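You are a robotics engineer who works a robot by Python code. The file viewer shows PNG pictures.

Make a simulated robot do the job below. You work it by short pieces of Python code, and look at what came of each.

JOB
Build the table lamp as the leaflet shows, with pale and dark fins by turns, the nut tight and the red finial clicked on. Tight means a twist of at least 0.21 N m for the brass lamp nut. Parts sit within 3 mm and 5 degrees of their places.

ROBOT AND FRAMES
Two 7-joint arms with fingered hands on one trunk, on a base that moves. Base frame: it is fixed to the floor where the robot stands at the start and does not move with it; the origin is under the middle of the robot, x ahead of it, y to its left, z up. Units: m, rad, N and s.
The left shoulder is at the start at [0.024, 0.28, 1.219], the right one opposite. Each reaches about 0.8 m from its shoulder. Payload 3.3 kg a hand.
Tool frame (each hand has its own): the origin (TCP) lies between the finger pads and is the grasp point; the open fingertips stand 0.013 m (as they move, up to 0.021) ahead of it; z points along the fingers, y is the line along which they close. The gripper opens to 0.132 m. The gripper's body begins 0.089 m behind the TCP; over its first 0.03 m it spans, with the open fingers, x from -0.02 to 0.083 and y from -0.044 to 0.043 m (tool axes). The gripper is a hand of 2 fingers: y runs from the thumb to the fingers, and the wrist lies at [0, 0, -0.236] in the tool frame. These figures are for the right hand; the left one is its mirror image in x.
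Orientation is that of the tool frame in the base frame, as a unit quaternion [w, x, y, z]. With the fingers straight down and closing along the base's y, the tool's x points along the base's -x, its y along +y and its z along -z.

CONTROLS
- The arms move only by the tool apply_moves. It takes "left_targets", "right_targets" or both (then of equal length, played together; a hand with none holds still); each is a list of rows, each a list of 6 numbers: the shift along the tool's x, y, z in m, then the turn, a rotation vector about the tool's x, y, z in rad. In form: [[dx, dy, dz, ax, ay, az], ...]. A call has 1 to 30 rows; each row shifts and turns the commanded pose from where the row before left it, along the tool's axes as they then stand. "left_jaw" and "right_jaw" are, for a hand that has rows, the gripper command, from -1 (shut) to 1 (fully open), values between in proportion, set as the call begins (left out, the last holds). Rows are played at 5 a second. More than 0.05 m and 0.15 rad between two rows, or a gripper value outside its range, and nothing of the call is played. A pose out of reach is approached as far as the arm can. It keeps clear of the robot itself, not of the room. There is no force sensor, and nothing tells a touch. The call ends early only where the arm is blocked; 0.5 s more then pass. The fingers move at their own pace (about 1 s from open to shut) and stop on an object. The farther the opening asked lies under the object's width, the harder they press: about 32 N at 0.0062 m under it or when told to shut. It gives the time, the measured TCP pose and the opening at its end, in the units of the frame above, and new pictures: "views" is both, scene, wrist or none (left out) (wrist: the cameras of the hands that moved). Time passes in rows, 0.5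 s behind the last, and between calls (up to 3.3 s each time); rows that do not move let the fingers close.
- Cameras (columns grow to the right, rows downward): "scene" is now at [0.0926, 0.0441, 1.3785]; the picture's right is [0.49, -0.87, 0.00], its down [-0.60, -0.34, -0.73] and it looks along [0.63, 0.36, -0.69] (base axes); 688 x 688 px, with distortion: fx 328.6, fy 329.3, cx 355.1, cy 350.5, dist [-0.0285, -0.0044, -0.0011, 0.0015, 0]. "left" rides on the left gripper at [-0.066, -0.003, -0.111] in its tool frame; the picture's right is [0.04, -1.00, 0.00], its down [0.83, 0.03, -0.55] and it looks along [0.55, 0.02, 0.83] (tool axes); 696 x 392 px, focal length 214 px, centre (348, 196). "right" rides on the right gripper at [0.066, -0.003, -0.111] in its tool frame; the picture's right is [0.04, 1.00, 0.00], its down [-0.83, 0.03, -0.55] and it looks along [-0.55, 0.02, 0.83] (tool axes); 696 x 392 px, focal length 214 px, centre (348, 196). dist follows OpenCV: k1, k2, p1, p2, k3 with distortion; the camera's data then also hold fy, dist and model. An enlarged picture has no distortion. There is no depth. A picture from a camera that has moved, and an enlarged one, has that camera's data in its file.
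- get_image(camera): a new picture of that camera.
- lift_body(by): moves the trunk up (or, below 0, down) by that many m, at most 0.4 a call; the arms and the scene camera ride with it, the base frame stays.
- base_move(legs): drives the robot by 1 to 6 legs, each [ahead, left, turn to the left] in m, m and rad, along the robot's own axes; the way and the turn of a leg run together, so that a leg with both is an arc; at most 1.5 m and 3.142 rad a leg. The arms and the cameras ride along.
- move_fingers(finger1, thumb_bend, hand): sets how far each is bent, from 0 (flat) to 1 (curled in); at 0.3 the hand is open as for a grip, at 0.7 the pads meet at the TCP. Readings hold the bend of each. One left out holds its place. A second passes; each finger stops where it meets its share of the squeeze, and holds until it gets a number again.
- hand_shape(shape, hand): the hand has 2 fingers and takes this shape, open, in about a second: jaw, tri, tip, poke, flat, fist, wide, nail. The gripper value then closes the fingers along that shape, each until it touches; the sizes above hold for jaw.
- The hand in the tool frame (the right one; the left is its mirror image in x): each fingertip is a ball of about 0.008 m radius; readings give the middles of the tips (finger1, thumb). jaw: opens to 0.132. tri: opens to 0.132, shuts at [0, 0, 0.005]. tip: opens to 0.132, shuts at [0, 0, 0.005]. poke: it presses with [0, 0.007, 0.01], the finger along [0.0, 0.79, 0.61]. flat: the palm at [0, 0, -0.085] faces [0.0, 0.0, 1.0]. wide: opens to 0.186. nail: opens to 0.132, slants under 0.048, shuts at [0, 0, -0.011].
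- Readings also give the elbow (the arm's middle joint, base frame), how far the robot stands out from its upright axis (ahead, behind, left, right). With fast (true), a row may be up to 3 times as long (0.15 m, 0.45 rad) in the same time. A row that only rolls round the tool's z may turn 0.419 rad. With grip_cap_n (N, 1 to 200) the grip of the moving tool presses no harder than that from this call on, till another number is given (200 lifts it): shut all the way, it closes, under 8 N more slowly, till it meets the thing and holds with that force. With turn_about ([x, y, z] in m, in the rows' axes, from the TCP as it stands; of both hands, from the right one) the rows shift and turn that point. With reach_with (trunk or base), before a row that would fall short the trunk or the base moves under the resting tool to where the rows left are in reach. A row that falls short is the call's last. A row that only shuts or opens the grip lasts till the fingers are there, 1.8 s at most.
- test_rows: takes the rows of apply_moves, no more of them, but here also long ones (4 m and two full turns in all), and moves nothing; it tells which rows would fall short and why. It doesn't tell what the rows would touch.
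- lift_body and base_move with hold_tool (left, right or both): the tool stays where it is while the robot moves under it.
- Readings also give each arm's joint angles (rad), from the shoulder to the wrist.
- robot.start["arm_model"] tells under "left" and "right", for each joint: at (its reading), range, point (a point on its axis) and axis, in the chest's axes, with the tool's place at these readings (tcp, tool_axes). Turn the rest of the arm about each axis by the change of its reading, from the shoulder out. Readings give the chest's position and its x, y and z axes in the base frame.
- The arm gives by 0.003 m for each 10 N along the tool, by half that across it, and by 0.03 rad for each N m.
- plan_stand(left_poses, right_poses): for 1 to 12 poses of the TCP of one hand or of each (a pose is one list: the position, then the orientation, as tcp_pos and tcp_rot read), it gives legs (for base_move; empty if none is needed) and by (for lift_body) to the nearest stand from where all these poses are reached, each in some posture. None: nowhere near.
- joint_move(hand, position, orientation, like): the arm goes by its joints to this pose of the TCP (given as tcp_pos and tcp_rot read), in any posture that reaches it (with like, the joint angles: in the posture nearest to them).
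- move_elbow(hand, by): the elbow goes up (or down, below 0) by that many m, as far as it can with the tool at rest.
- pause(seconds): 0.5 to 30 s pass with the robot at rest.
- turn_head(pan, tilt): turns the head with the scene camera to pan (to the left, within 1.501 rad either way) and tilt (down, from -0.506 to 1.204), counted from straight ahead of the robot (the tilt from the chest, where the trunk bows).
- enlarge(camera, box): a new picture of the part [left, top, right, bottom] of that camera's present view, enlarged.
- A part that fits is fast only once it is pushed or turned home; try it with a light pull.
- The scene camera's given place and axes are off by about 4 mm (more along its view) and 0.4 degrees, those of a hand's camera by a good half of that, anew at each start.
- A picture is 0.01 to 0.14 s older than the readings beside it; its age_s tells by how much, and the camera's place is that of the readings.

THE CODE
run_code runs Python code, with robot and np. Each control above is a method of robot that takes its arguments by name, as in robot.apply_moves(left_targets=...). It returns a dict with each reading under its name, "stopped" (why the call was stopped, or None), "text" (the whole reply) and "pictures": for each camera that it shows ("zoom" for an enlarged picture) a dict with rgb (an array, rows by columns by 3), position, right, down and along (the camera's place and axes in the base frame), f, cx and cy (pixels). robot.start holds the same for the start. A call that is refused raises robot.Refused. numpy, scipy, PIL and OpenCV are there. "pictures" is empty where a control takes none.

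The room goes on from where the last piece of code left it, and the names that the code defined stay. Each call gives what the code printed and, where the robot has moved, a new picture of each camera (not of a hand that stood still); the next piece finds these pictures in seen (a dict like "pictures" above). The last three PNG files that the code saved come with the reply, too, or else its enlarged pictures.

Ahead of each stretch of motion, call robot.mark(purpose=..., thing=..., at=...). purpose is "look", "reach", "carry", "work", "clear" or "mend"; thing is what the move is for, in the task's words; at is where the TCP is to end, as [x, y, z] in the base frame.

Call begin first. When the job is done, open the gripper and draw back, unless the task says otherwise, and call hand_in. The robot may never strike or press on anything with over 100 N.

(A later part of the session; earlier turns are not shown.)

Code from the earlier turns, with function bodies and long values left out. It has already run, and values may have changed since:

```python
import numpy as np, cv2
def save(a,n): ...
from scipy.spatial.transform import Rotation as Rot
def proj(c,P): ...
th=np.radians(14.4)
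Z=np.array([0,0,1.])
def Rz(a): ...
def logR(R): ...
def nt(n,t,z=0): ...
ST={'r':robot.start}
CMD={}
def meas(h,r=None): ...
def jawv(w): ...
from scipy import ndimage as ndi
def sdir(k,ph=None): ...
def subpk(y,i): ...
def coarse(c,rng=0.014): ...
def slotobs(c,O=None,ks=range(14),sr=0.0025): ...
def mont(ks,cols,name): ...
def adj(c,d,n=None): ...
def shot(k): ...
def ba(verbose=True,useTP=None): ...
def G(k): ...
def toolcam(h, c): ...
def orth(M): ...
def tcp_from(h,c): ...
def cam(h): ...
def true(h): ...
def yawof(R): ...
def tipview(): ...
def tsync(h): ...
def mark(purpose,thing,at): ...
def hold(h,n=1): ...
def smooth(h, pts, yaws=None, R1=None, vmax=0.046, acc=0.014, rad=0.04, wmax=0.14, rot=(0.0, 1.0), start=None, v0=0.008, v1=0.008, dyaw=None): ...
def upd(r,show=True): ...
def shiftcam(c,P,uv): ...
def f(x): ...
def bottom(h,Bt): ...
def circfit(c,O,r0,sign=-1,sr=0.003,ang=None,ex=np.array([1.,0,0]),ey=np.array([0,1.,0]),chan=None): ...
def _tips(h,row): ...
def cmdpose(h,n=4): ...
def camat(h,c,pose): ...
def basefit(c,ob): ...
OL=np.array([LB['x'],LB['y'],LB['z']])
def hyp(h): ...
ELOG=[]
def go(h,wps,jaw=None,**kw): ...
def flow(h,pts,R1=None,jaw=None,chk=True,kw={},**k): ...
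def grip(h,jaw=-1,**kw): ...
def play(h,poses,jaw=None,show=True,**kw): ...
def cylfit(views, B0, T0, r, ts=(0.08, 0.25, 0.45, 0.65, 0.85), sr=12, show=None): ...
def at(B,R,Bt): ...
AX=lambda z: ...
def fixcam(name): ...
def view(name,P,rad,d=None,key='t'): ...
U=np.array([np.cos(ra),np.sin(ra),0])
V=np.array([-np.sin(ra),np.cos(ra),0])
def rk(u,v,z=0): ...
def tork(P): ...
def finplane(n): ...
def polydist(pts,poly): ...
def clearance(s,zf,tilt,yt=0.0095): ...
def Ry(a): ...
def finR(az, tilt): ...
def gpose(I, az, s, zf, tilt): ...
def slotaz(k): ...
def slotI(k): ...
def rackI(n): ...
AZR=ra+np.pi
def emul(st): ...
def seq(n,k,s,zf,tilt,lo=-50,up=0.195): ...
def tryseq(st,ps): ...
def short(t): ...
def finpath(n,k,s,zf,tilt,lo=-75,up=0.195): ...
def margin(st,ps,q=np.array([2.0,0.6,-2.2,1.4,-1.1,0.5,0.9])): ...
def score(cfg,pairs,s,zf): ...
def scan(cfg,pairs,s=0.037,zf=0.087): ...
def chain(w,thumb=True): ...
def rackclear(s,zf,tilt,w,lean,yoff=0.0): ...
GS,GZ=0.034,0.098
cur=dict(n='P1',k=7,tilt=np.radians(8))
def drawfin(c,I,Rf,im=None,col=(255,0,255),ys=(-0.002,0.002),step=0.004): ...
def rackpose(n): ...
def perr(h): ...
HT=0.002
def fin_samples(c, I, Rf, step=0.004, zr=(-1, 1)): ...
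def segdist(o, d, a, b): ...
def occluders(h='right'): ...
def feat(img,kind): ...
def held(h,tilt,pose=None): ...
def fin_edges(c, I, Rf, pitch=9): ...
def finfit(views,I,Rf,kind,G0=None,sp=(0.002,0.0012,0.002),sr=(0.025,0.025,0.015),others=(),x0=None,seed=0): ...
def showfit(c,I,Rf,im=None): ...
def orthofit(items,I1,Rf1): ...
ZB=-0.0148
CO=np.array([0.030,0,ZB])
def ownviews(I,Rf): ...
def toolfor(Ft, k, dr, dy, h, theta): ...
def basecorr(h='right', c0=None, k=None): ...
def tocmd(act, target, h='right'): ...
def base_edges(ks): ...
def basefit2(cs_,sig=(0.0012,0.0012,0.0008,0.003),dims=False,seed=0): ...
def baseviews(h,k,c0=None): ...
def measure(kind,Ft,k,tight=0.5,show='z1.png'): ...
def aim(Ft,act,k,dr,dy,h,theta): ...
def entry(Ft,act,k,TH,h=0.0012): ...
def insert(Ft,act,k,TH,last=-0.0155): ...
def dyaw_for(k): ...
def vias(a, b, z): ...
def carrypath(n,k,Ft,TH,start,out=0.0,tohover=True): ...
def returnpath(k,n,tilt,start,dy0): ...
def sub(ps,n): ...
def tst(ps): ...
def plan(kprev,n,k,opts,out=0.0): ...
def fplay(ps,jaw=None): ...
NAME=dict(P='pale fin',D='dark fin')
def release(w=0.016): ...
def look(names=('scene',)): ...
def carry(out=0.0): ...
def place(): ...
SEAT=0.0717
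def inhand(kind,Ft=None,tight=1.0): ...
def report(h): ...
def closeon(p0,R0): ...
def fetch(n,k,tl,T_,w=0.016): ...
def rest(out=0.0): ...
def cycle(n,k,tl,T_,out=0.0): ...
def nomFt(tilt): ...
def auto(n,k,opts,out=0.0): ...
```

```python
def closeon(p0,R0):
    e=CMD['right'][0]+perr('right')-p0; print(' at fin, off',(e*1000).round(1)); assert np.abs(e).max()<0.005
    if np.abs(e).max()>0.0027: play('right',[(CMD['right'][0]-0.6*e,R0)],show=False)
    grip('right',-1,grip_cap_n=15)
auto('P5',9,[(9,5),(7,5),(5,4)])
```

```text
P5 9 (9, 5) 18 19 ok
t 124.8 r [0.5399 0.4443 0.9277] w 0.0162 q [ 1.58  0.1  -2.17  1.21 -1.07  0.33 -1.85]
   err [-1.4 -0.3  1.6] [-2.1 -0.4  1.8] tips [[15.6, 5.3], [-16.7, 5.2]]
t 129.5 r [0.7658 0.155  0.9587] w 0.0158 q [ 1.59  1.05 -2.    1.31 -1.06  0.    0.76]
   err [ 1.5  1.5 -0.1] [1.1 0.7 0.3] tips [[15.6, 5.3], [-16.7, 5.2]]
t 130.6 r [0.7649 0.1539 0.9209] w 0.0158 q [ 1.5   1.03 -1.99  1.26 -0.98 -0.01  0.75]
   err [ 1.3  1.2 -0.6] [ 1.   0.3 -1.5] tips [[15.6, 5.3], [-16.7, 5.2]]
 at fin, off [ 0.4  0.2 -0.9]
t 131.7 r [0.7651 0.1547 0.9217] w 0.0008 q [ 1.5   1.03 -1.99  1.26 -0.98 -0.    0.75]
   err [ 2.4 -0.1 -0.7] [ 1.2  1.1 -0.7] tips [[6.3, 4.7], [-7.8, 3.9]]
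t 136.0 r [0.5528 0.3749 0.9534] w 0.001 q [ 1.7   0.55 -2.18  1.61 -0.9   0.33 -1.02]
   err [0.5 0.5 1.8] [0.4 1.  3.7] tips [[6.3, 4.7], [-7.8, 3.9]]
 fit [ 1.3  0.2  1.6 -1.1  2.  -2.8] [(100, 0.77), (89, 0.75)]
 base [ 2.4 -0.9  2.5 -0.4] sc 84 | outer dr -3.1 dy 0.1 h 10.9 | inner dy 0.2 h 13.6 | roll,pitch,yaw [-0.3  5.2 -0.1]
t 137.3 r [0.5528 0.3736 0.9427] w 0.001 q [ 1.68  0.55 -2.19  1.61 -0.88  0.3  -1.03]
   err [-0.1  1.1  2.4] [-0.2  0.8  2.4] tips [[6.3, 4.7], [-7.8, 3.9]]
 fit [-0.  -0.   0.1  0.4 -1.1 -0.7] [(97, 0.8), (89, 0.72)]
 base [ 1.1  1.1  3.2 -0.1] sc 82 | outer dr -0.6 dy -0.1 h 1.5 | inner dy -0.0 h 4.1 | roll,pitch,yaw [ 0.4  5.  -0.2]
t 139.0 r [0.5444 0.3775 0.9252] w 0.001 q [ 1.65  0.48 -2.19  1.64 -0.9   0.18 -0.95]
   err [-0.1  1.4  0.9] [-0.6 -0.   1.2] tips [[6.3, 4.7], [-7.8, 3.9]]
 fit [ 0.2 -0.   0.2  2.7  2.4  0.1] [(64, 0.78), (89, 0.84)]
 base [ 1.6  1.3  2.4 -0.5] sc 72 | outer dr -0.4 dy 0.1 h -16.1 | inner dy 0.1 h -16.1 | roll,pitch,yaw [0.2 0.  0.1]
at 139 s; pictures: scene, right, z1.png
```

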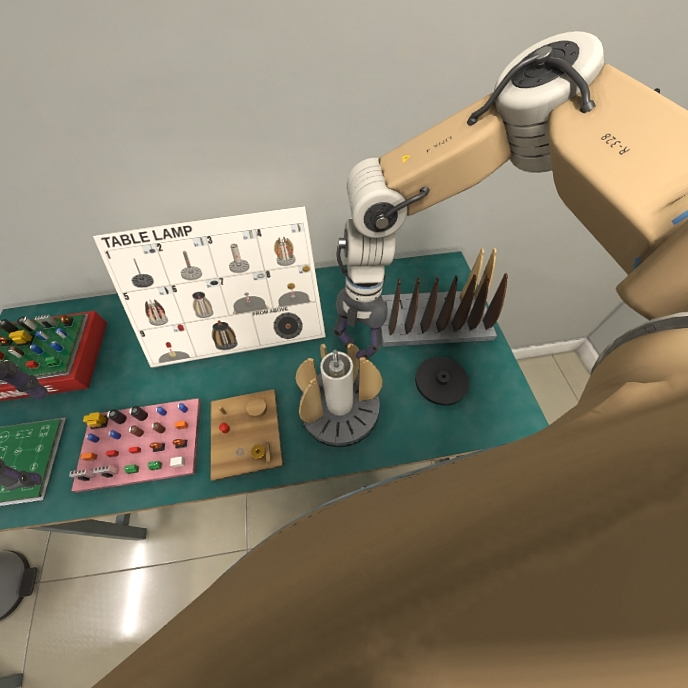

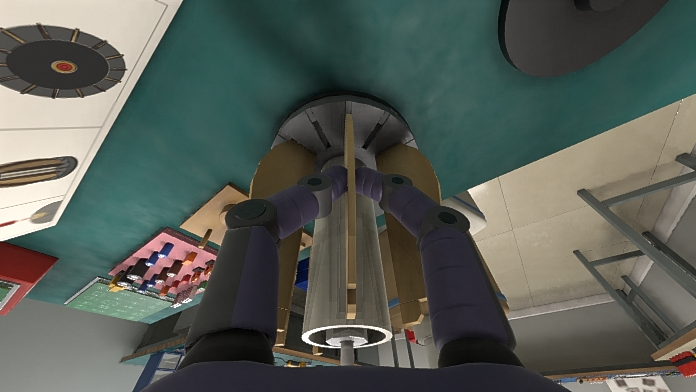

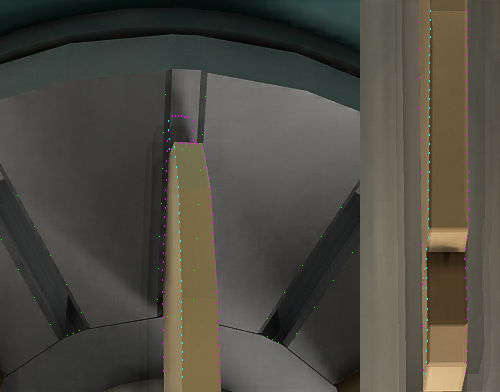

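```python
def basefit2(cs_,sig=(0.0012,0.0012,0.0008,0.003),m0=(0,0,0,0),seed=0):
    rng=np.random.default_rng(seed); D=[]; sig=np.array(sig); m0=np.array(m0,float)
    for c in cs_:
        H,Wd=c['rgb'].shape[:2]; E=base_edges(range(14)); P=np.array([e[0] for e in E]); Dd=np.array([e[1] for e in E]); On=np.array([e[2] for e in E]); ty=np.array([e[3] for e in E]); kk=np.array([e[4] for e in E])
        u0=proj(c,P); e=proj(c,P+0.001*Dd)-u0; e/=np.linalg.norm(e,axis=1)[:,None]; NN=np.c_[-e[:,1],e[:,0]]; NN*=np.sign(((proj(c,P+0.001*On)-u0)*NN).sum(1))[:,None]
        o=np.array(c['position']); v=o-P; lat=(v*On).sum(1)/v[:,2]
        ok=(u0[:,0]>10)&(u0[:,0]<Wd-10)&(u0[:,1]>10)&(u0[:,1]<H-10)&~((ty==3)&(lat>0.8))&~(np.isin(kk,FILLED)&(ty!=2))
        ok&=np.array([segdist(o,p_-o,AX(0.83),AX(0.985))>0.031 for p_ in P])
        P,NN,e,u0,ty,On=P[ok],NN[ok],e[ok],u0[ok],ty[ok],On[ok]
        mv=[np.tile(a,(len(P),1)) for a in np.eye(3)]+[np.cross(Z,P-OL)]
        J=np.stack([((proj(c,P+1e-4*m)-u0)*NN).sum(1)/1e-4 for m in mv],1)
        s=np.arange(-40,40.01,0.5); pts=(u0[:,None,None]+s[None,:,None,None]*NN[:,None,None]+np.array([-2,-1,0,1,2])[None,None,:,None]*e[:,None,None]).reshape(len(P),-1,2).astype(np.float32)
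        im=cv2.remap(c['rgb'].astype(np.float32),pts[...,0],pts[...,1],cv2.INTER_LINEAR,borderMode=cv2.BORDER_REPLICATE).reshape(len(P),len(s),5,3).mean(2)
        gray=ndi.minimum_filter1d(((im[...,0]-im[...,2]<0.12*im.mean(2)+3)&(im.max(2)-im.min(2)<0.2*im.mean(2)+6)).astype(float),9,axis=1)
        gd=ndi.gaussian_filter1d(np.log(im.mean(2)+8),1.8,axis=1,order=1); gd=np.where((ty==2)[:,None],np.abs(gd),np.maximum(gd,0))
        sc=np.tanh(gd/np.where(ty==2,0.02,0.05)[:,None])*gray*(0.3+0.7*(gd/ndi.maximum_filter1d(gd+1e-6,7,axis=1))**2)
        D.append((J,sc,np.choose(ty,[1.8,1.2,0.6,0.7]),c['f']/((OL-o)@c['along'])))
    mu=m0.copy()
    for blur,sd,its in((0.0004,1,8),(0.00015,0.3,8),(0,0.08,8)):
        C=np.diag((sig*sd)**2); S=[ndi.gaussian_filter1d(sc,max(0.8,blur*ppm*2),axis=1) for J,sc,wt,ppm in D]
        for it in range(its):
            X=rng.multivariate_normal(mu,C,1500); X[0]=mu; t=-0.5*(((X-m0)/sig)**2).sum(1)
            for (J,_,wt,_),sc in zip(D,S):
                i=np.clip((X@J.T+40)*2,0,159.999); i0=i.astype(int); f=i-i0; r=np.arange(len(J)); t+=((sc[r,i0]*(1-f)+sc[r,i0+1]*f)*wt).sum(1)
            el=X[np.argsort(-t)[:60]]; mu=el.mean(0); C=np.cov(el.T)*1.5+np.diag((sig*0.002)**2)
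    return mu,t.max()
FILLED=[7,1,13,11,9]
def measure(kind,Ft,k,tight=0.5,show='z1.png'):
    Ft,vs,(I1,Rf1)=inhand(kind,Ft,tight); bv=baseviews('right',k); x,sc=basefit2(bv,sig=(0.0013,0.0013,0.0005,0.0012),m0=(0.0002,0.0005,0.0022,0))
    Cb=Rz(-x[3]); fix=lambda P:OL+Cb@(np.array(P)-OL-x[:3])
    e,t=sdir(k); co=fix(I1+Rf1@CO)-OL; ci=fix(I1+Rf1@[0,0,ZB])-OL; Rw=Cb@Rf1; ang=logR(Rz(-slotaz(k))@Rw)
    p,R=true('right'); act=(fix(p),Cb@R)
    print(f' base {(x*1000).round(1)} sc {sc:.0f} | outer dr {1000*(co@e-SEAT):.1f} dy {1000*co@t:.1f} h {1000*co[2]:.1f} | inner dy {1000*ci@t:.1f} h {1000*ci[2]:.1f} | rpy {np.degrees(ang).round(1)}')
    if show:
        c=vs[0][0]; im=showfit(c,I1,Rf1); unfix=lambda P:OL+x[:3]+Cb.T@(P-OL)
        for E in base_edges((k-1,k,k+1)):
            u,v=proj(c,unfix(E[0]))[0]
            if 0<u<694 and 0<v<390 and E[3]!=3: im[int(round(v)):int(round(v))+2,int(round(u))]=(0,255,0)
        save(np.hstack([im[:,170:530],showfit(vs[1][0],I1,Rf1)[:,280:420]]),show)
    return Ft,act,dict(dr=co@e-SEAT,dy=co@t,h=co[2],dyi=ci@t,ang=ang,I=fix(I1),Rf=Rw)
auto('P6',3,[(6,4),(4,4),(2,4)]); FILLED.append(3)
```

```text
P6 3 (6, 4) 16 20 r23 joint 3, 4 (1 is at the shoul 0.078 0.035
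P6 3 (4, 4) 16 20 ok
t 140.0 r [0.5446 0.3775 0.9247] w 0.0175 q [ 1.65  0.48 -2.19  1.64 -0.89  0.18 -0.95]
   err [-0.   1.4  0.4] [-0.4 -0.   0.7] tips [[16.2, 4.4], [-17.0, 2.9]]
t 144.5 r [0.7727 0.1142 0.9585] w 0.0179 q [ 1.66  1.03 -2.14  1.13 -1.07  0.2   0.63]
   err [ 0.8  1.1 -0. ] [ 1.9 -0.6  0. ] tips [[16.2, 4.4], [-17.0, 2.9]]
t 145.5 r [0.7707 0.1154 0.9246] w 0.0179 q [ 1.54  1.   -2.12  1.08 -0.98  0.2   0.64]
   err [0.5 2.1 1.7] [0.5 1.  2.1] tips [[16.2, 4.4], [-17.0, 2.9]]
 at fin, off [-0.2  1.4  1.8]
t 146.9 r [0.7702 0.1148 0.9225] w 0.0021 q [ 1.54  1.   -2.12  1.08 -0.98  0.2   0.64]
   err [0.7 2.3 0.3] [0.  0.4 0. ] tips [[6.7, 4.0], [-8.4, 3.3]]
t 152.4 r [0.396  0.4064 0.9523] w 0.001 q [ 1.76 -0.13 -2.18  2.11 -1.08 -0.23  2.76]
   err [2.5 0.2 3.1] [ 1.8 -0.3  2.3] tips [[6.7, 4.0], [-6.8, 3.7]]
 fit [ 0.5 -0.7 -0.6 12.6 -3.9 -2. ] [(97, 0.7), (90, 0.85)]
 base [-0.5  0.2  3.8  0.6] sc 139 | outer dr -4.1 dy 1.2 h 8.6 | inner dy 1.3 h 10.6 | rpy [ 0.9  3.7 -0.2]
t 153.2 r [0.3924 0.4065 0.943 ] w 0.001 q [ 1.69 -0.12 -2.16  2.1  -1.13 -0.3   2.76]
   err [ 2.4 -0.4  0.4] [1.  0.6 0.1] tips [[6.7, 4.0], [-6.8, 3.7]]
 fit [ 0.1 -0.  -0.1  1.  -0.2 -0.5] [(97, 0.71), (88, 0.85)]
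 base [-0.6 -0.2  2.4  1.1] sc 147 | outer dr -1.6 dy -0.6 h 0.1 | inner dy -0.4 h 2.2 | rpy [-0.4  4.  -0.3]
t 155.0 r [0.3983 0.4073 0.9288] w 0.001 q [ 1.65 -0.04 -2.18  2.04 -1.06 -0.28  2.61]
   err [0.7 1.8 0.7] [0.5 1.  1. ] tips [[6.7, 4.0], [-6.8, 3.7]]
 fit [ 0.3  0.   0.  10.1 14.2 -3.4] [(64, 0.72), (88, 0.8)]
 base [-0.4  0.5  2.1  1.1] sc 134 | outer dr -0.4 dy -0.1 h -14.7 | inner dy -0.1 h -14.1 | rpy [0.7 1.2 0. ]
at 155 s; pictures: scene, right, z1.png
```

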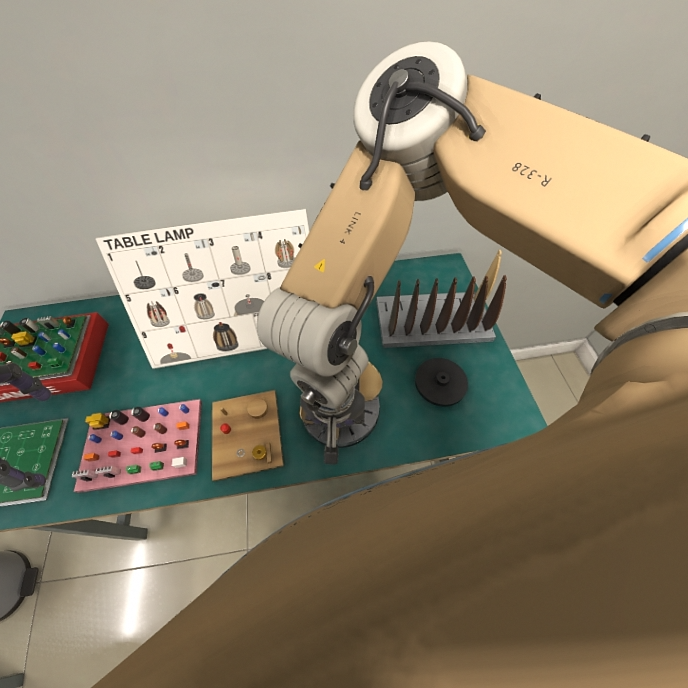

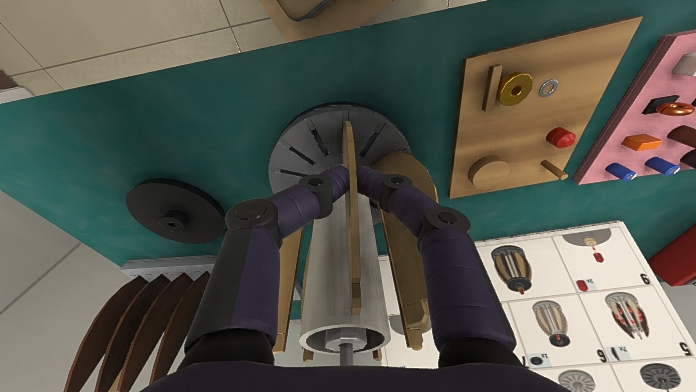

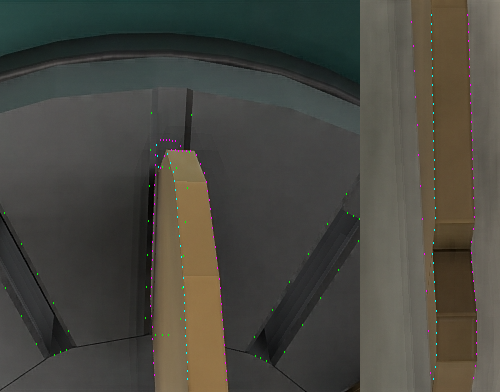

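```python
auto('P7',5,[(4,4),(2,4),(0,4)]); FILLED.append(5)
```

```text
P7 5 (4, 4) 18 19 r4 joint 4 0.019 0.0
P7 5 (2, 4) 18 19 r4 joint 4 0.016 0.0
P7 5 (0, 4) 18 19 r4 joint 3, 4 (1 is at the shoul 0.008 0.0
Traceback (most recent call last):
  File "code81", line 2, in <module>
    auto('P7',5,[(4,4),(2,4),(0,4)]); FILLED.append(5)
    ~~~~^^^^^^^^^^^^^^^^^^^^^^^^^^^^
  File "code78", line 6, in auto
    o=plan(cur['k'],n,k,opts,out); assert o; cycle(n,k,*o,out)
                                          ^
AssertionError
at 155 s; pictures: scene
```

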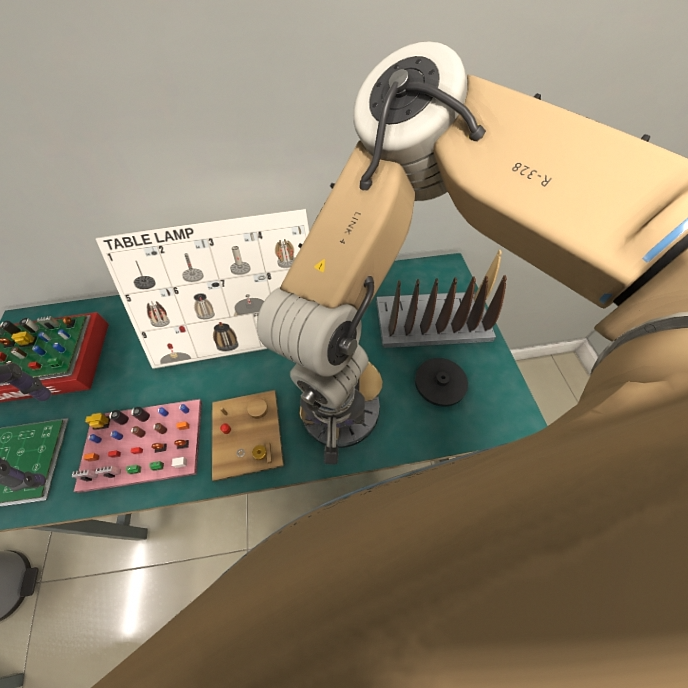

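```python
def returnpath(k,n,tilt,start,dy0):
    p,R=start; e=sdir(k)[0]; p0,R0=gpose(rackI(n),AZR,GS,GZ,tilt); a=p+0.012*e+0.05*Z; b=a.copy(); c=p0+0.125*Z-0.008*U
    b[2]=1.075 if vias(c,b,1) else 1.045
    pts=[a,b,c,p0+0.036*Z]
    if b[2]>1.05: m=b+(c-b)*0.55; m[2]=b[2]; pts.insert(2,m)
    P=np.array([p]+pts); S=np.r_[0,np.cumsum(np.linalg.norm(np.diff(P,axis=0),axis=1))]; dy=-dy0+((yawof(R0)-yawof(R)+dy0+np.pi)%(2*np.pi)-np.pi)
    return smooth('right',pts,R1=R0,start=start,rot=((S[2]-0.01)/S[-1],(S[-2]-0.02)/S[-1]),dyaw=dy,rad=0.03,v0=0.008,v1=0.008,wmax=0.3 if abs(dy)>2 else 0.14,vmax=0.055 if abs(dy)>2 else 0.046,acc=0.018),(p0,R0)
auto('P7',5,[(4,4),(2,4),(0,4)]); FILLED.append(5)
```

```text
P7 5 (4, 4) 18 19 r24 joint 3, 4 (1 is at the shoul 0.023 0.052
P7 5 (2, 4) 18 19 ok
t 156.0 r [0.3996 0.407  0.9301] w 0.0172 q [ 1.65 -0.03 -2.18  2.04 -1.06 -0.27  2.59]
   err [1.  1.2 1.8] [1.8 0.7 2.3] tips [[15.3, 5.5], [-15.6, 4.3]]
t 160.8 r [0.7782 0.0763 0.9595] w 0.0176 q [ 1.66  1.03 -2.21  0.97 -1.07  0.33  0.5 ]
   err [1.8 1.7 1.3] [1.5 1.1 1. ] tips [[15.3, 5.5], [-15.6, 4.3]]
t 162.0 r [0.7766 0.0742 0.9222] w 0.0176 q [ 1.52  0.99 -2.19  0.91 -0.97  0.35  0.52]
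   err [2.6 2.8 0.2] [0.9 0.1 0.4] tips [[15.3, 5.5], [-15.6, 4.3]]
 at fin, off [ 1.1  0.9 -0.4]
t 163.4 r [0.7769 0.0741 0.9222] w 0.0027 q [ 1.52  0.99 -2.19  0.91 -0.97  0.35  0.52]
   err [2.8 2.7 0.3] [ 1.2 -0.   0.4] tips [[8.3, 4.2], [-7.2, 3.8]]
t 168.6 r [0.4249 0.3443 0.9501] w 0.001 q [ 1.86  0.13 -2.46  2.35 -0.71 -0.45  1.64]
   err [-1.5  1.7 -0.3] [-1.6  0.6  0.1] tips [[6.6, 3.7], [-7.2, 3.8]]
 fit [ 1.2 -0.4  0.5 12.6 -3.3 -1.5] [(91, 0.64), (93, 0.84)]
 base [ 0.2  0.2  2.9 -0.7] sc 87 | outer dr -0.6 dy -1.8 h 7.2 | inner dy -1.7 h 9.3 | rpy [ 0.4  3.9 -0.1]
t 169.4 r [0.4281 0.3434 0.9458] w 0.001 q [ 1.83  0.2  -2.42  2.35 -0.77 -0.46  1.6 ]
   err [-1.3 -0.2 -0.3] [-1.1  0.6  1.5] tips [[6.6, 3.7], [-7.2, 3.8]]
 fit [ 0.1  0.  -0.   0.   0.9  0.6] [(91, 0.66), (92, 0.84)]
 base [-0.5 -1.   2.2 -1.5] sc 77 | outer dr -1.8 dy 1.4 h 2.2 | inner dy 1.4 h 4.3 | rpy [ 0.1  4.  -0.1]
t 170.1 r [0.4282 0.3433 0.9441] w 0.0018 q [ 1.79  0.23 -2.37  2.35 -0.83 -0.46  1.59]
   err [-0.5 -1.3  0. ] [-0.  -0.2  0.5] tips [[6.6, 3.7], [-7.2, 3.8]]
 fit [ 0.  -0.2  0.1  4.5 -0.8 -0.3] [(92, 0.64), (91, 0.86)]
 base [-0.2 -2.1  2.   0.1] sc 72 | outer dr -2.0 dy 1.0 h 2.1 | inner dy 1.0 h 4.2 | rpy [ 0.4  3.9 -0.1]
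t 171.8 r [0.4316 0.3488 0.9267] w 0.0018 q [ 1.63  0.34 -2.18  2.22 -1.   -0.37  1.46]
   err [-1.7  0.   1.8] [-0.1  0.5  0.3] tips [[6.6, 3.7], [-7.2, 3.8]]
 fit [-0.1 -0.1 -0.   6.5 -2.5 -2. ] [(62, 0.77), (89, 0.81)]
 base [-0.6 -1.4  2.9 -0. ] sc 74 | outer dr 0.1 dy -0.3 h -14.7 | inner dy -0.3 h -14.8 | rpy [ 0.4 -0.1 -0. ]
at 172 s; pictures: scene, right, z1.png
```

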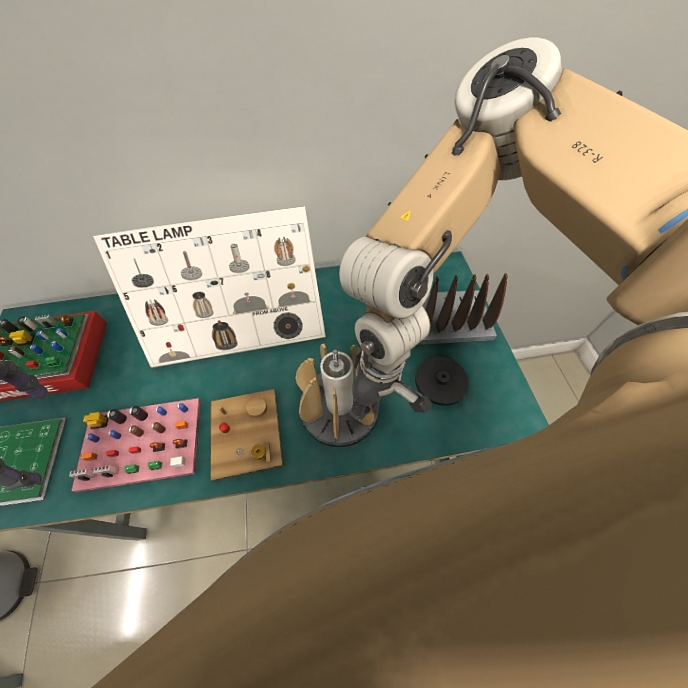

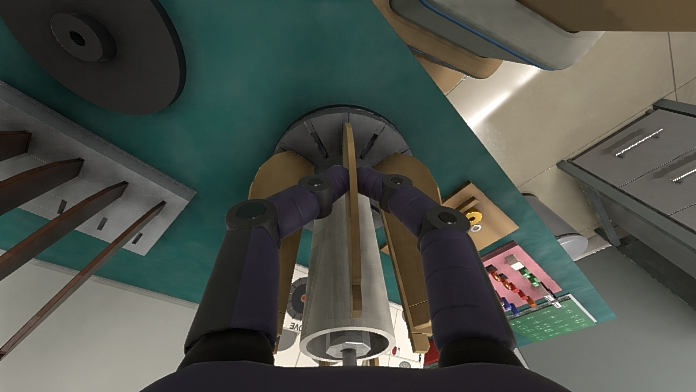

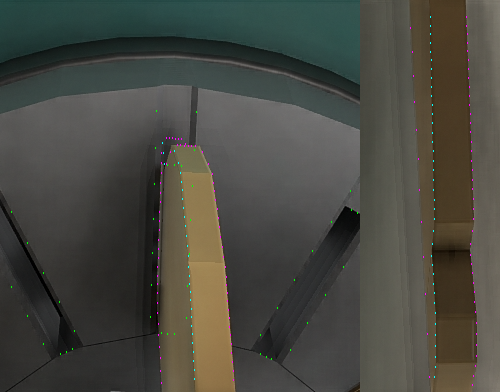

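```python
def seqD(n,k,tl,T_,out=0.01):
    p0,R0=gpose(rackI(n),AZR,GS,GZ,np.radians(tl)); Ft=nomFt(np.radians(tl)); cp=carrypath(n,k,Ft,np.radians(T_),(p0,R0),out)
    seat=toolfor(Ft,k,0,0,-0.017,0)
    return [(p0+0.125*Z,R0),(p0,R0)]+sub(cp,18)+[toolfor(Ft,k,0.002,0,-0.004,np.radians(T_+1)),seat,(seat[0]+0.02*sdir(k)[0]+0.05*Z,seat[1]),(seat[0]+0.02*sdir(k)[0]+0.145*Z,seat[1])]
def scanD(cfg,pairs,stop=2):
    n_,t_,phi,dz=cfg; b=nt(n_,t_); st=(b[0],b[1],th+np.radians(phi),dz); out=[]; bad=0
    for n,k,tl,T_ in pairs:
        r=short(tryseq(st,seqD(n,k,tl,T_))); out.append(f'{n}>{k}:'+r.replace('(1 is at the shoul','')); bad+=r!='ok'
        if bad>=stop: break
    print(cfg,' | '.join(out)); return bad
prs=[('D3',2,7,4),('D1',0,7,4),('D6',6,7,4),('D7',4,7,4),('D2',12,7,4),('D4',10,7,4),('D5',8,7,4)]
for cfg in[(0.16,0.31,21,0.12),(0.16,0.34,18,0.12),(0.14,0.33,21,0.12),(0.14,0.33,26,0.12),(0.16,0.36,15,0.12),(0.12,0.32,26,0.12),(0.17,0.34,21,0.12),(0.14,0.30,26,0.12)]: scanD(cfg,prs,3)
```

```text
(0.16, 0.31, 21, 0.12) D3>2:ok | D1>0:r16 the robot's body 0.008 0.14 | D6>6:ok | D7>4:ok | D2>12:r21 joint 3 0.013 0.017 | D4>10:ok | D5>8:ok
(0.16, 0.34, 18, 0.12) D3>2:ok | D1>0:r21 the robot's body 0.007 0.0 | D6>6:ok | D7>4:ok | D2>12:r21 joint 3 0.009 0.017 | D4>10:ok | D5>8:ok
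(0.14, 0.33, 21, 0.12) D3>2:ok | D1>0:ok | D6>6:ok | D7>4:ok | D2>12:r21 joint 3 0.017 0.017 | D4>10:ok | D5>8:ok
(0.14, 0.33, 26, 0.12) D3>2:r12 joint 3, 4  0.007 0.017 | D1>0:ok | D6>6:ok | D7>4:r14 joint 3, 4  0.042 0.035 | D2>12:ok | D4>10:ok | D5>8:ok
(0.16, 0.36, 15, 0.12) D3>2:ok | D1>0:r16 the robot's body 0.007 0.122 | D6>6:ok | D7>4:ok | D2>12:r21 joint 3 0.013 0.017 | D4>10:ok | D5>8:ok
(0.12, 0.32, 26, 0.12) D3>2:ok | D1>0:ok | D6>6:ok | D7>4:ok | D2>12:r21 joint 3 0.015 0.017 | D4>10:ok | D5>8:ok
(0.17, 0.34, 21, 0.12) D3>2:r12 joint 3, 4  0.022 0.035 | D1>0:ok | D6>6:ok | D7>4:r13 joint 3, 4  0.017 0.017 | D2>12:ok | D4>10:ok | D5>8:ok
(0.14, 0.3, 26, 0.12) D3>2:r14 joint 5, 7  0.018 0.035 | D1>0:ok | D6>6:ok | D7>4:ok | D2>12:r21 joint 3 0.009 0.017 | D4>10:ok | D5>8:ok
at 172 s; pictures: scene
```

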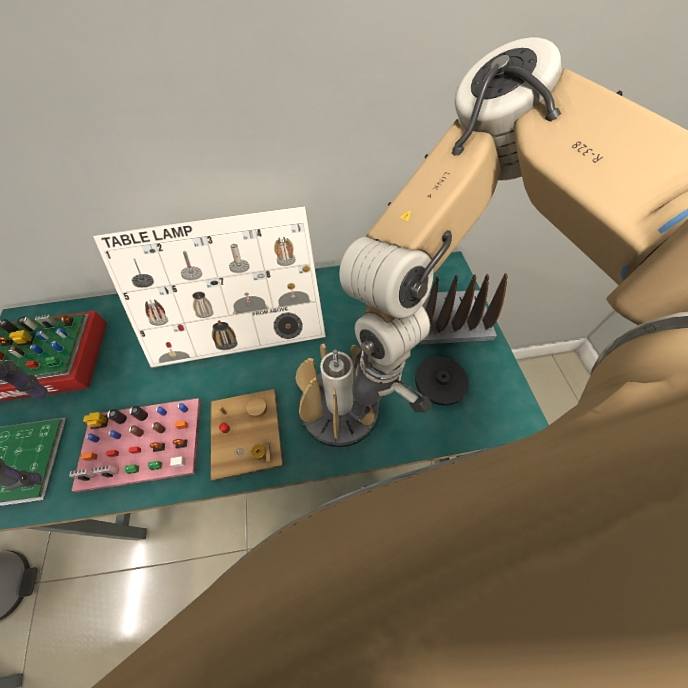

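```python
def carrypath(n,k,Ft,TH,start,out=0.0,tohover=True):
    p,R=start; pu=p+0.205*Z-0.05*U+0.035*V; ph,Rh=toolfor(Ft,k,-0.002,0,0.008,TH); top=ph.copy(); top[2]=pu[2]; top+=out*sdir(k)[0]
    pts=[p+0.045*Z,pu]+vias(pu,top,pu[2])+[top]+([ph] if tohover else [])
    P=np.array([p]+pts); S=np.r_[0,np.cumsum(np.linalg.norm(np.diff(P,axis=0),axis=1))]; dy=dyaw_for(k)+((yawof(Rh)-yawof(R)-dyaw_for(k)+np.pi)%(2*np.pi)-np.pi)
    iend=-2 if tohover else -1
    return smooth('right',pts,R1=Rh,start=start,rot=((S[2]-0.03)/S[-1],min(1,S[iend]/S[-1])),dyaw=dy,rad=0.035,v0=0.006,v1=0.006,wmax=0.3 if abs(dy)>2 else 0.14,vmax=0.055 if abs(dy)>2 else 0.046,acc=0.018)
def retreatpath(k,start,high):
    p,R=start; e=sdir(k)[0]; a=p+0.016*e+0.035*Z; b=a+0.004*e; b[2]=1.07 if high else 1.03
    return [start]+smooth('right',[a,b],start=start,rad=0.02,v0=0.008,v1=0.02,acc=0.018)
def transit(n,tilt,start,dy0):
    p,R=start; p0,R0=gpose(rackI(n),AZR,GS,GZ,tilt); c=p0+0.115*Z-0.008*U; pts=[c,p0+0.036*Z]
    if p[2]>1.05: m=p+(c-p)*0.55; m[2]=p[2]; pts.insert(0,m)
    P=np.array([p]+pts); S=np.r_[0,np.cumsum(np.linalg.norm(np.diff(P,axis=0),axis=1))]; dy=-dy0+((yawof(R0)-yawof(R)+dy0+np.pi)%(2*np.pi)-np.pi)
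    return smooth('right',pts,R1=R0,start=start,rot=(0,(S[-2]-0.02)/S[-1]),dyaw=dy,rad=0.03,v0=0.012,v1=0.008,wmax=0.3 if abs(dy)>2 else 0.14,vmax=0.055 if abs(dy)>2 else 0.046,acc=0.018),(p0,R0)
def needhigh(k): return bool(vias(rackI('D4'),slotI(k)+0.05*sdir(k)[0],1))
def plan(kprev,n,k,opts,out=0.01,retreat=True):
    for tl,T_ in opts:
        r0=retreatpath(kprev,CMD['right'],needhigh(kprev)) if retreat else [CMD['right']]
        rp,g0=transit(n,np.radians(tl),r0[-1],dyaw_for(kprev)); Ft=nomFt(np.radians(tl)); cp=carrypath(n,k,Ft,np.radians(T_),g0,out)
        r=tst(sub(r0,3)+sub(rp,8)+[g0]+sub(cp,16)+[toolfor(Ft,k,0.002,0,-0.004,np.radians(T_+0.7)),toolfor(Ft,k,0,0,-0.017,0)]); print(n,k,(tl,T_),r)
        if r=='ok': return tl,T_
def release(w=0.009):
    ps=retreatpath(cur['k'],CMD['right'],needhigh(cur['k'])); mark('clear',NAME[cur['n'][0]],ps[-1][0]); fplay(ps,jaw=jawv(w))
def fetch(n,k,tl,T_,w=0.015):
    kprev=cur['k']; cur.update(n=n,k=k,tilt=np.radians(tl),TH=np.radians(T_))
    rp,(p0,R0)=transit(n,cur['tilt'],CMD['right'],dyaw_for(kprev)); mark('reach',NAME[n[0]],p0)
    fplay(rp,jaw=jawv(w))
    t=np.array(ST['r']['right_fingertips']); assert abs(t[0,1]+t[1,1]+0.001)<0.004 and t[0,1]-t[1,1]>0.028,t
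    ym=(t[0,1]+t[1,1])/2+0.0005
    flow('right',[p0-0.6*perr('right')-0.5*ym*R0[:,1]],R1=R0,chk=False,vmax=0.015)
    closeon(p0,R0)
o=plan(5,'D1',12,[(8,4),(7,4),(6,4)]); release(); fetch('D1',12,*o)
def topview(name='z1.png'):
    c=view('scene',AX(0.95),0.105); xs,sc=basefit2([view('scene',OL,0.088)]); print('base',(xs*1000).round(1),round(sc)); c['position']=c['position']-xs[:3]; im=c['rgb'].copy()
    for k in FILLED:
        for q in((0,-HT,0.1616),(0,HT,0.1616),(0.008,-HT,0.1616),(0.008,HT,0.1616),(0.016,-HT,0.1517),(0.016,HT,0.1517),(0.047,-HT,0.048),(0.047,HT,0.048)):
            u,v=proj(c,slotI(k)+Rz(slotaz(k))@np.array(q))[0]; cv2.circle(im,(int(round(u)),int(round(v))),1,(255,0,255),-1)
    save(im,name); return c
c=topview()
```

```text
D1 12 (8, 4) ok
t 173.9 r [0.4185 0.3324 1.031 ] w 0.0091 q [ 1.95  0.39 -2.03  2.52 -1.08 -0.11  1.74]
   err [-1.3 -0.5  0.2] [-1.1  0.1  1. ] tips [[11.6, 5.5], [-12.9, 5.0]]
t 177.0 r [0.6619 0.2999 0.9591] w 0.015 q [ 1.72  0.73 -2.15  1.69 -1.06 -0.09  1.43]
   err [ 0.6 -0.2  2.2] [ 0.  -1.2  0.6] tips [[15.6, 4.9], [-16.9, 4.6]]
t 178.1 r [0.6611 0.3017 0.9223] w 0.015 q [ 1.62  0.7  -2.16  1.62 -0.99 -0.13  1.4 ]
   err [0.5 1.9 1.2] [-0.5  0.3  0.9] tips [[15.6, 4.9], [-16.9, 4.6]]
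 at fin, off [-0.1  1.8  0.1]
t 179.2 r [0.6611 0.3018 0.9226] w 0.0017 q [ 1.62  0.7  -2.16  1.62 -0.99 -0.13  1.4 ]
   err [0.5 2.1 1.4] [-0.5  0.4  1.2] tips [[8.2, 5.0], [-6.5, 3.9]]
base [-0.2 -0.7  1.1  0.4] 44
at 179 s; pictures: scene, right, z1.png
```

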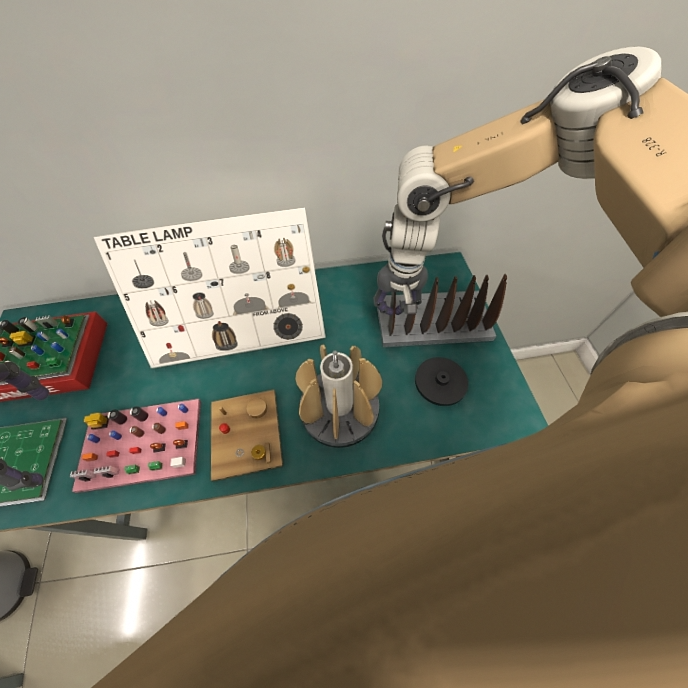

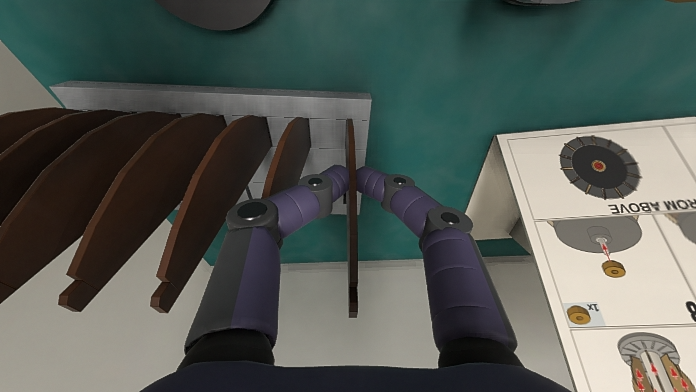

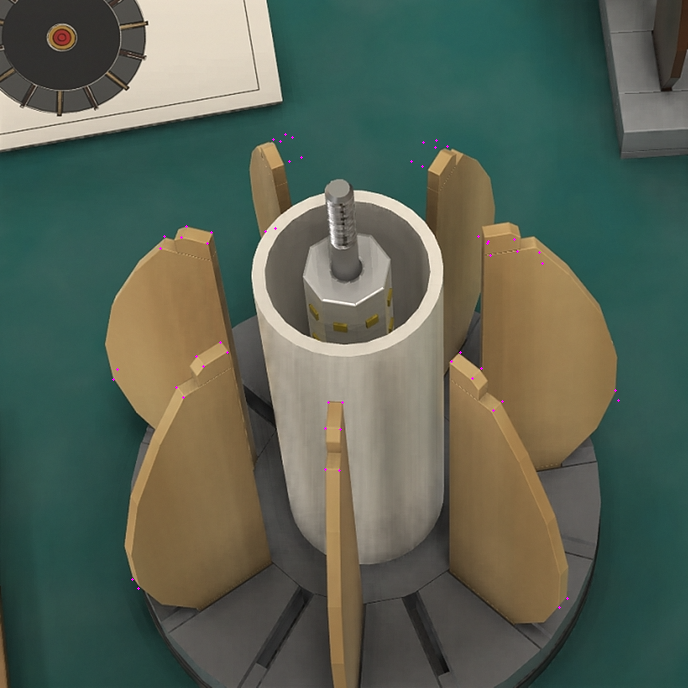

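```python
def carry(out=0.01):
    n,k=cur['n'],cur['k']; Ft=nomFt(cur['tilt']); mark('carry',NAME[n[0]],toolfor(Ft,k,0,0,ZB,0)[0])
    fplay(carrypath(n,k,Ft,cur['TH'],CMD['right'],out,False))
    Ft,vs,(I1,Rf1)=inhand('D',Ft,1.0); cur['Ft']=Ft
    save(np.hstack([showfit(c,I1,Rf1)[:,280:420] for c,_ in vs]),'z2.png')
    assert cur['q'][0][1]>0.5,'fit'
    TH=cur['TH']
    while True:
        ph,Rh=toolfor(Ft,k,-0.002,0,0.007,TH); ph=ph+np.array([0,0.0003,0.0018])-0.5*perr('right')-[0,0,0.0005]
        ps=smooth('right',[ph+0.045*Z+0.004*sdir(k)[0],ph],R1=Rh,rot=(0,0.4),vmax=0.035,v1=0.005,rad=0.02)
        if tst(ps)=='ok': break
        TH-=np.radians(0.7); assert TH>np.radians(2.2)
    cur['TH']=TH; fplay(ps)
    Ft,act,m=measure('D',Ft,k,0.6); cur.update(Ft=Ft,act=act,m=m)
carry()
```

```text
t 184.1 r [0.5304 0.4817 1.1274] w 0.0022 q [ 2.15 -0.19 -2.5   1.18 -0.95  1.09 -2.14]
   err [-0.3  0.2  0.4] [-1.  -0.1  1. ] tips [[8.0, 4.1], [-6.5, 3.9]]
 fit [-0.6 -1.1  0.5 22.2 -2.5 -3.2] [(96, 0.83), (88, 0.87)]
t 186.1 r [0.5248 0.4764 0.9488] w 0.0022 q [ 1.63 -0.21 -2.39  0.91 -1.1   0.68 -2.28]
   err [1.  0.8 2. ] [-0.3  1.2  1.4] tips [[8.0, 4.1], [-6.5, 3.9]]
 fit [ 0.1  0.   0.1  1.9 -5.3 -2.4] [(98, 0.66), (89, 0.84)]
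 base [1.4 1.3 2.6 1. ] sc 44 | outer dr -1.8 dy 0.1 h 7.4 | inner dy 0.2 h 9.4 | rpy [ 0.1  3.8 -0.2]
at 186 s; pictures: scene, right, z2.png, z1.png
```

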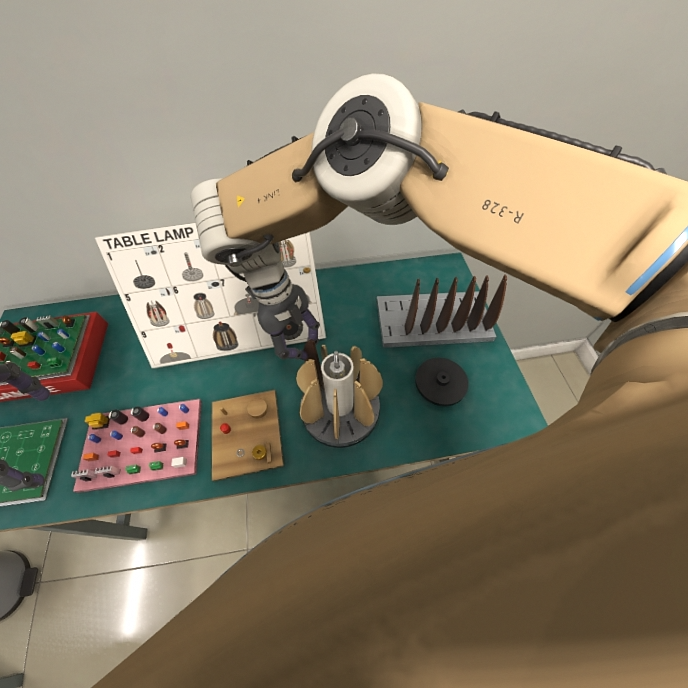

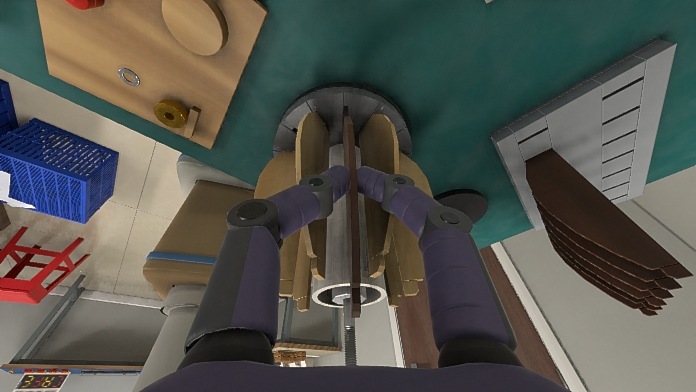

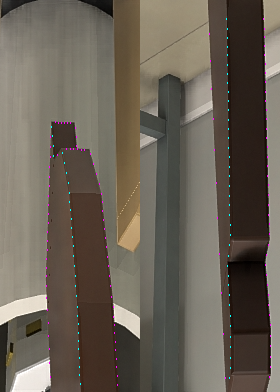

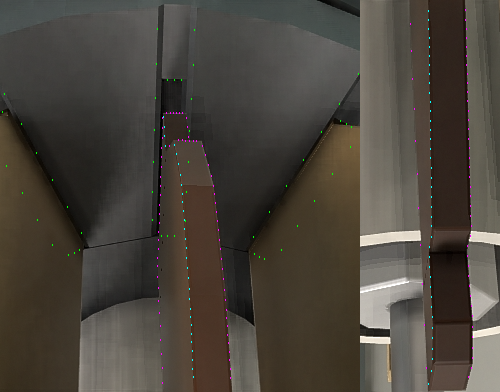

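```python
place(); FILLED.append(12)
```

```text
t 187.3 r [0.5244 0.4765 0.9424] w 0.0022 q [ 1.6  -0.21 -2.35  0.86 -1.15  0.65 -2.34]
   err [1.2 0.5 2.3] [-0.9  0.9  1. ] tips [[8.0, 4.1], [-6.5, 3.9]]
 fit [-0.   0.  -0.   0.  -0.1  0. ] [(98, 0.64), (89, 0.85)]
 base [1.1 1.3 3.1 0.7] sc 43 | outer dr -1.5 dy -0.5 h 1.3 | inner dy -0.4 h 3.4 | rpy [ 0.   3.9 -0.2]
t 189.0 r [0.5197 0.4706 0.9266] w 0.0022 q [ 1.59 -0.11 -2.25  1.06 -1.12  0.44 -2.24]
   err [-0.2 -0.1  2.3] [-1.4 -0.4  1.4] tips [[8.0, 4.1], [-6.5, 3.9]]
 fit [ 0.2 -0.  -0.   0.5 -7.9 -0.3] [(66, 0.62), (89, 0.81)]
 base [0.1 1.4 2.6 0.1] sc 33 | outer dr -0.1 dy -0.3 h -15.0 | inner dy -0.4 h -15.1 | rpy [-0.1 -0.3  0.1]
at 189 s; pictures: scene, right, z1.png
```

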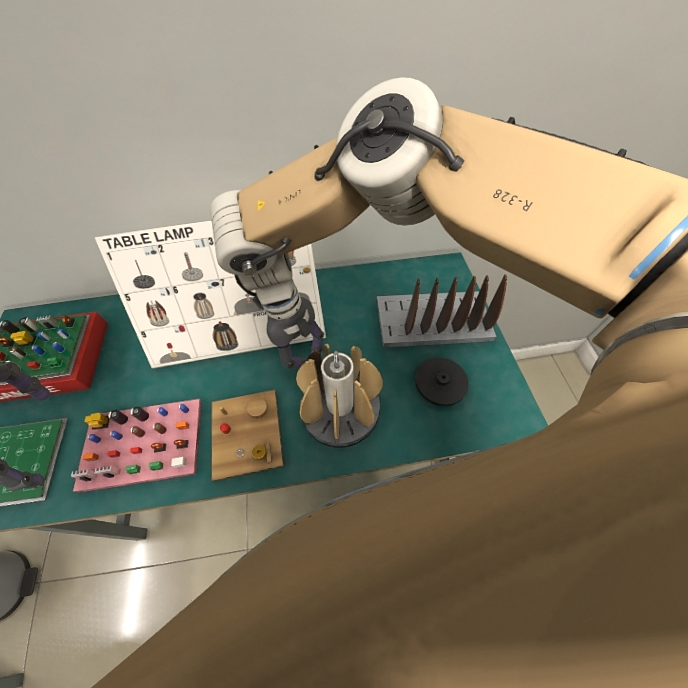

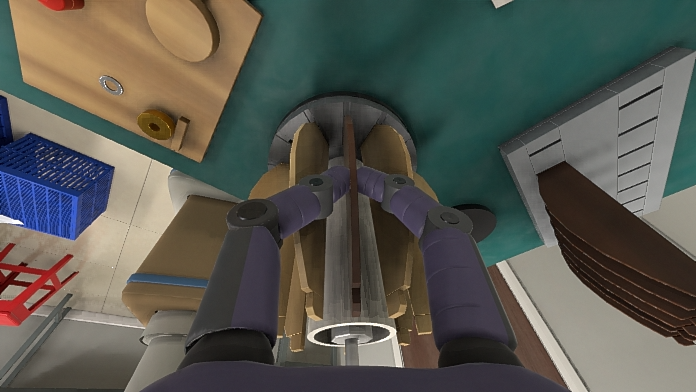

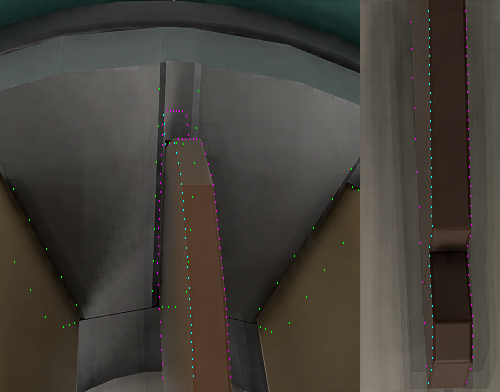

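```python
def nomFt(tilt):
    I,Rf=held('right',tilt,(np.zeros(3),np.eye(3))); Gp=np.array([GS,0,GZ]); R2=Rf@Rot.from_rotvec([0.028,-0.03,-0.005]).as_matrix()
    return I+Rf@(Gp+[0.0004,-0.0005,0.0028])-R2@Gp,R2
def rest():
    carry(); m=cur['m']
    assert cur['q'][0][1]>0.5 and abs(m['dy'])<0.005 and 0.003<m['h']<0.014,'check hover'
    place(); FILLED.append(cur['k'])
def auto(n,k,opts):
    o=plan(cur['k'],n,k,opts); assert o; release(); fetch(n,k,*o); rest()
auto('D2',10,[(9,5),(8,4),(7,4)])
```

```text
D2 10 (9, 5) ok
t 191.3 r [0.5327 0.4884 1.0321] w 0.0086 q [ 1.81 -0.13 -2.18  1.04 -1.29  0.62 -2.33]
   err [0.9 1.6 1.7] [-0.5  1.4  2.1] tips [[12.2, 5.2], [-13.1, 5.2]]
t 195.8 r [0.6672 0.2624 0.9608] w 0.0143 q [ 1.67  0.89 -2.05  1.76 -1.12 -0.17  1.33]
   err [-0.5  0.9  1.8] [-0.3  0.9  2.4] tips [[15.2, 4.9], [-16.2, 6.0]]
t 196.8 r [0.6686 0.2611 0.9216] w 0.0143 q [ 1.56  0.86 -2.06  1.69 -1.03 -0.21  1.28]
   err [-0.8  0.4  0.5] [0.8 0.2 0.3] tips [[15.2, 4.9], [-16.2, 6.0]]
 at fin, off [-0.1 -0.2 -0.7]
t 197.9 r [0.6689 0.261  0.922 ] w 0.0016 q [ 1.56  0.86 -2.06  1.69 -1.02 -0.21  1.28]
   err [-0.5  0.3  0.9] [1.1 0.1 0.7] tips [[7.7, 5.2], [-6.7, 3.8]]
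t 202.4 r [0.5693 0.4101 1.1272] w 0.0018 q [ 2.12  0.28 -2.28  1.4  -1.12  0.87 -1.48]
   err [ 0.4 -0.6 -0.3] [-0.5 -0.9  0.9] tips [[8.1, 3.9], [-6.7, 3.8]]
 fit [-0.1 -0.9  0.1 13.9 -2.8 -3.1] [(99, 0.83), (89, 0.83)]
t 204.3 r [0.5588 0.4131 0.9495] w 0.0018 q [ 1.67  0.25 -2.26  1.25 -0.98  0.56 -1.49]
   err [-0.9 -0.9  2.3] [-1.   0.7  2. ] tips [[8.1, 3.9], [-6.7, 3.8]]
 fit [ 0.3  0.1  0.5  2.4 -3.9 -2. ] [(100, 0.66), (87, 0.83)]
 base [ 1.   0.   3.  -0.1] sc 26 | outer dr -3.2 dy 0.2 h 8.0 | inner dy 0.4 h 10.5 | rpy [ 0.2  4.8 -0.3]
t 205.0 r [0.5623 0.4131 0.943 ] w 0.0018 q [ 1.62  0.24 -2.21  1.2  -1.03  0.53 -1.55]
   err [-0.3  0.3  1.5] [0.6 0.5 2.1] tips [[8.1, 3.9], [-6.7, 3.8]]
 fit [-0.2 -0.  -0.   0.  -0.1  0.3] [(100, 0.66), (89, 0.84)]
 base [2.3 0.4 2.6 0.1] sc 26 | outer dr -2.1 dy 0.9 h 1.1 | inner dy 0.8 h 3.5 | rpy [0.  4.8 0.1]
t 206.8 r [0.5534 0.4119 0.9253] w 0.002 q [ 1.6   0.26 -2.18  1.31 -1.01  0.37 -1.46]
   err [-0.5  0.5  0.6] [-1.1  0.3  0.1] tips [[8.1, 3.9], [-5.9, 4.3]]
 fit [ 0.1 -0.   0.3  0.7 10.7  0.6] [(62, 0.7), (89, 0.8)]
 base [0.4 0.5 2.2 0.2] sc 24 | outer dr 0.2 dy 0.2 h -15.7 | inner dy 0.2 h -15.3 | rpy [ 0.1  0.8 -0.1]
at 207 s; pictures: scene, right, z2.png, z1.png
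```

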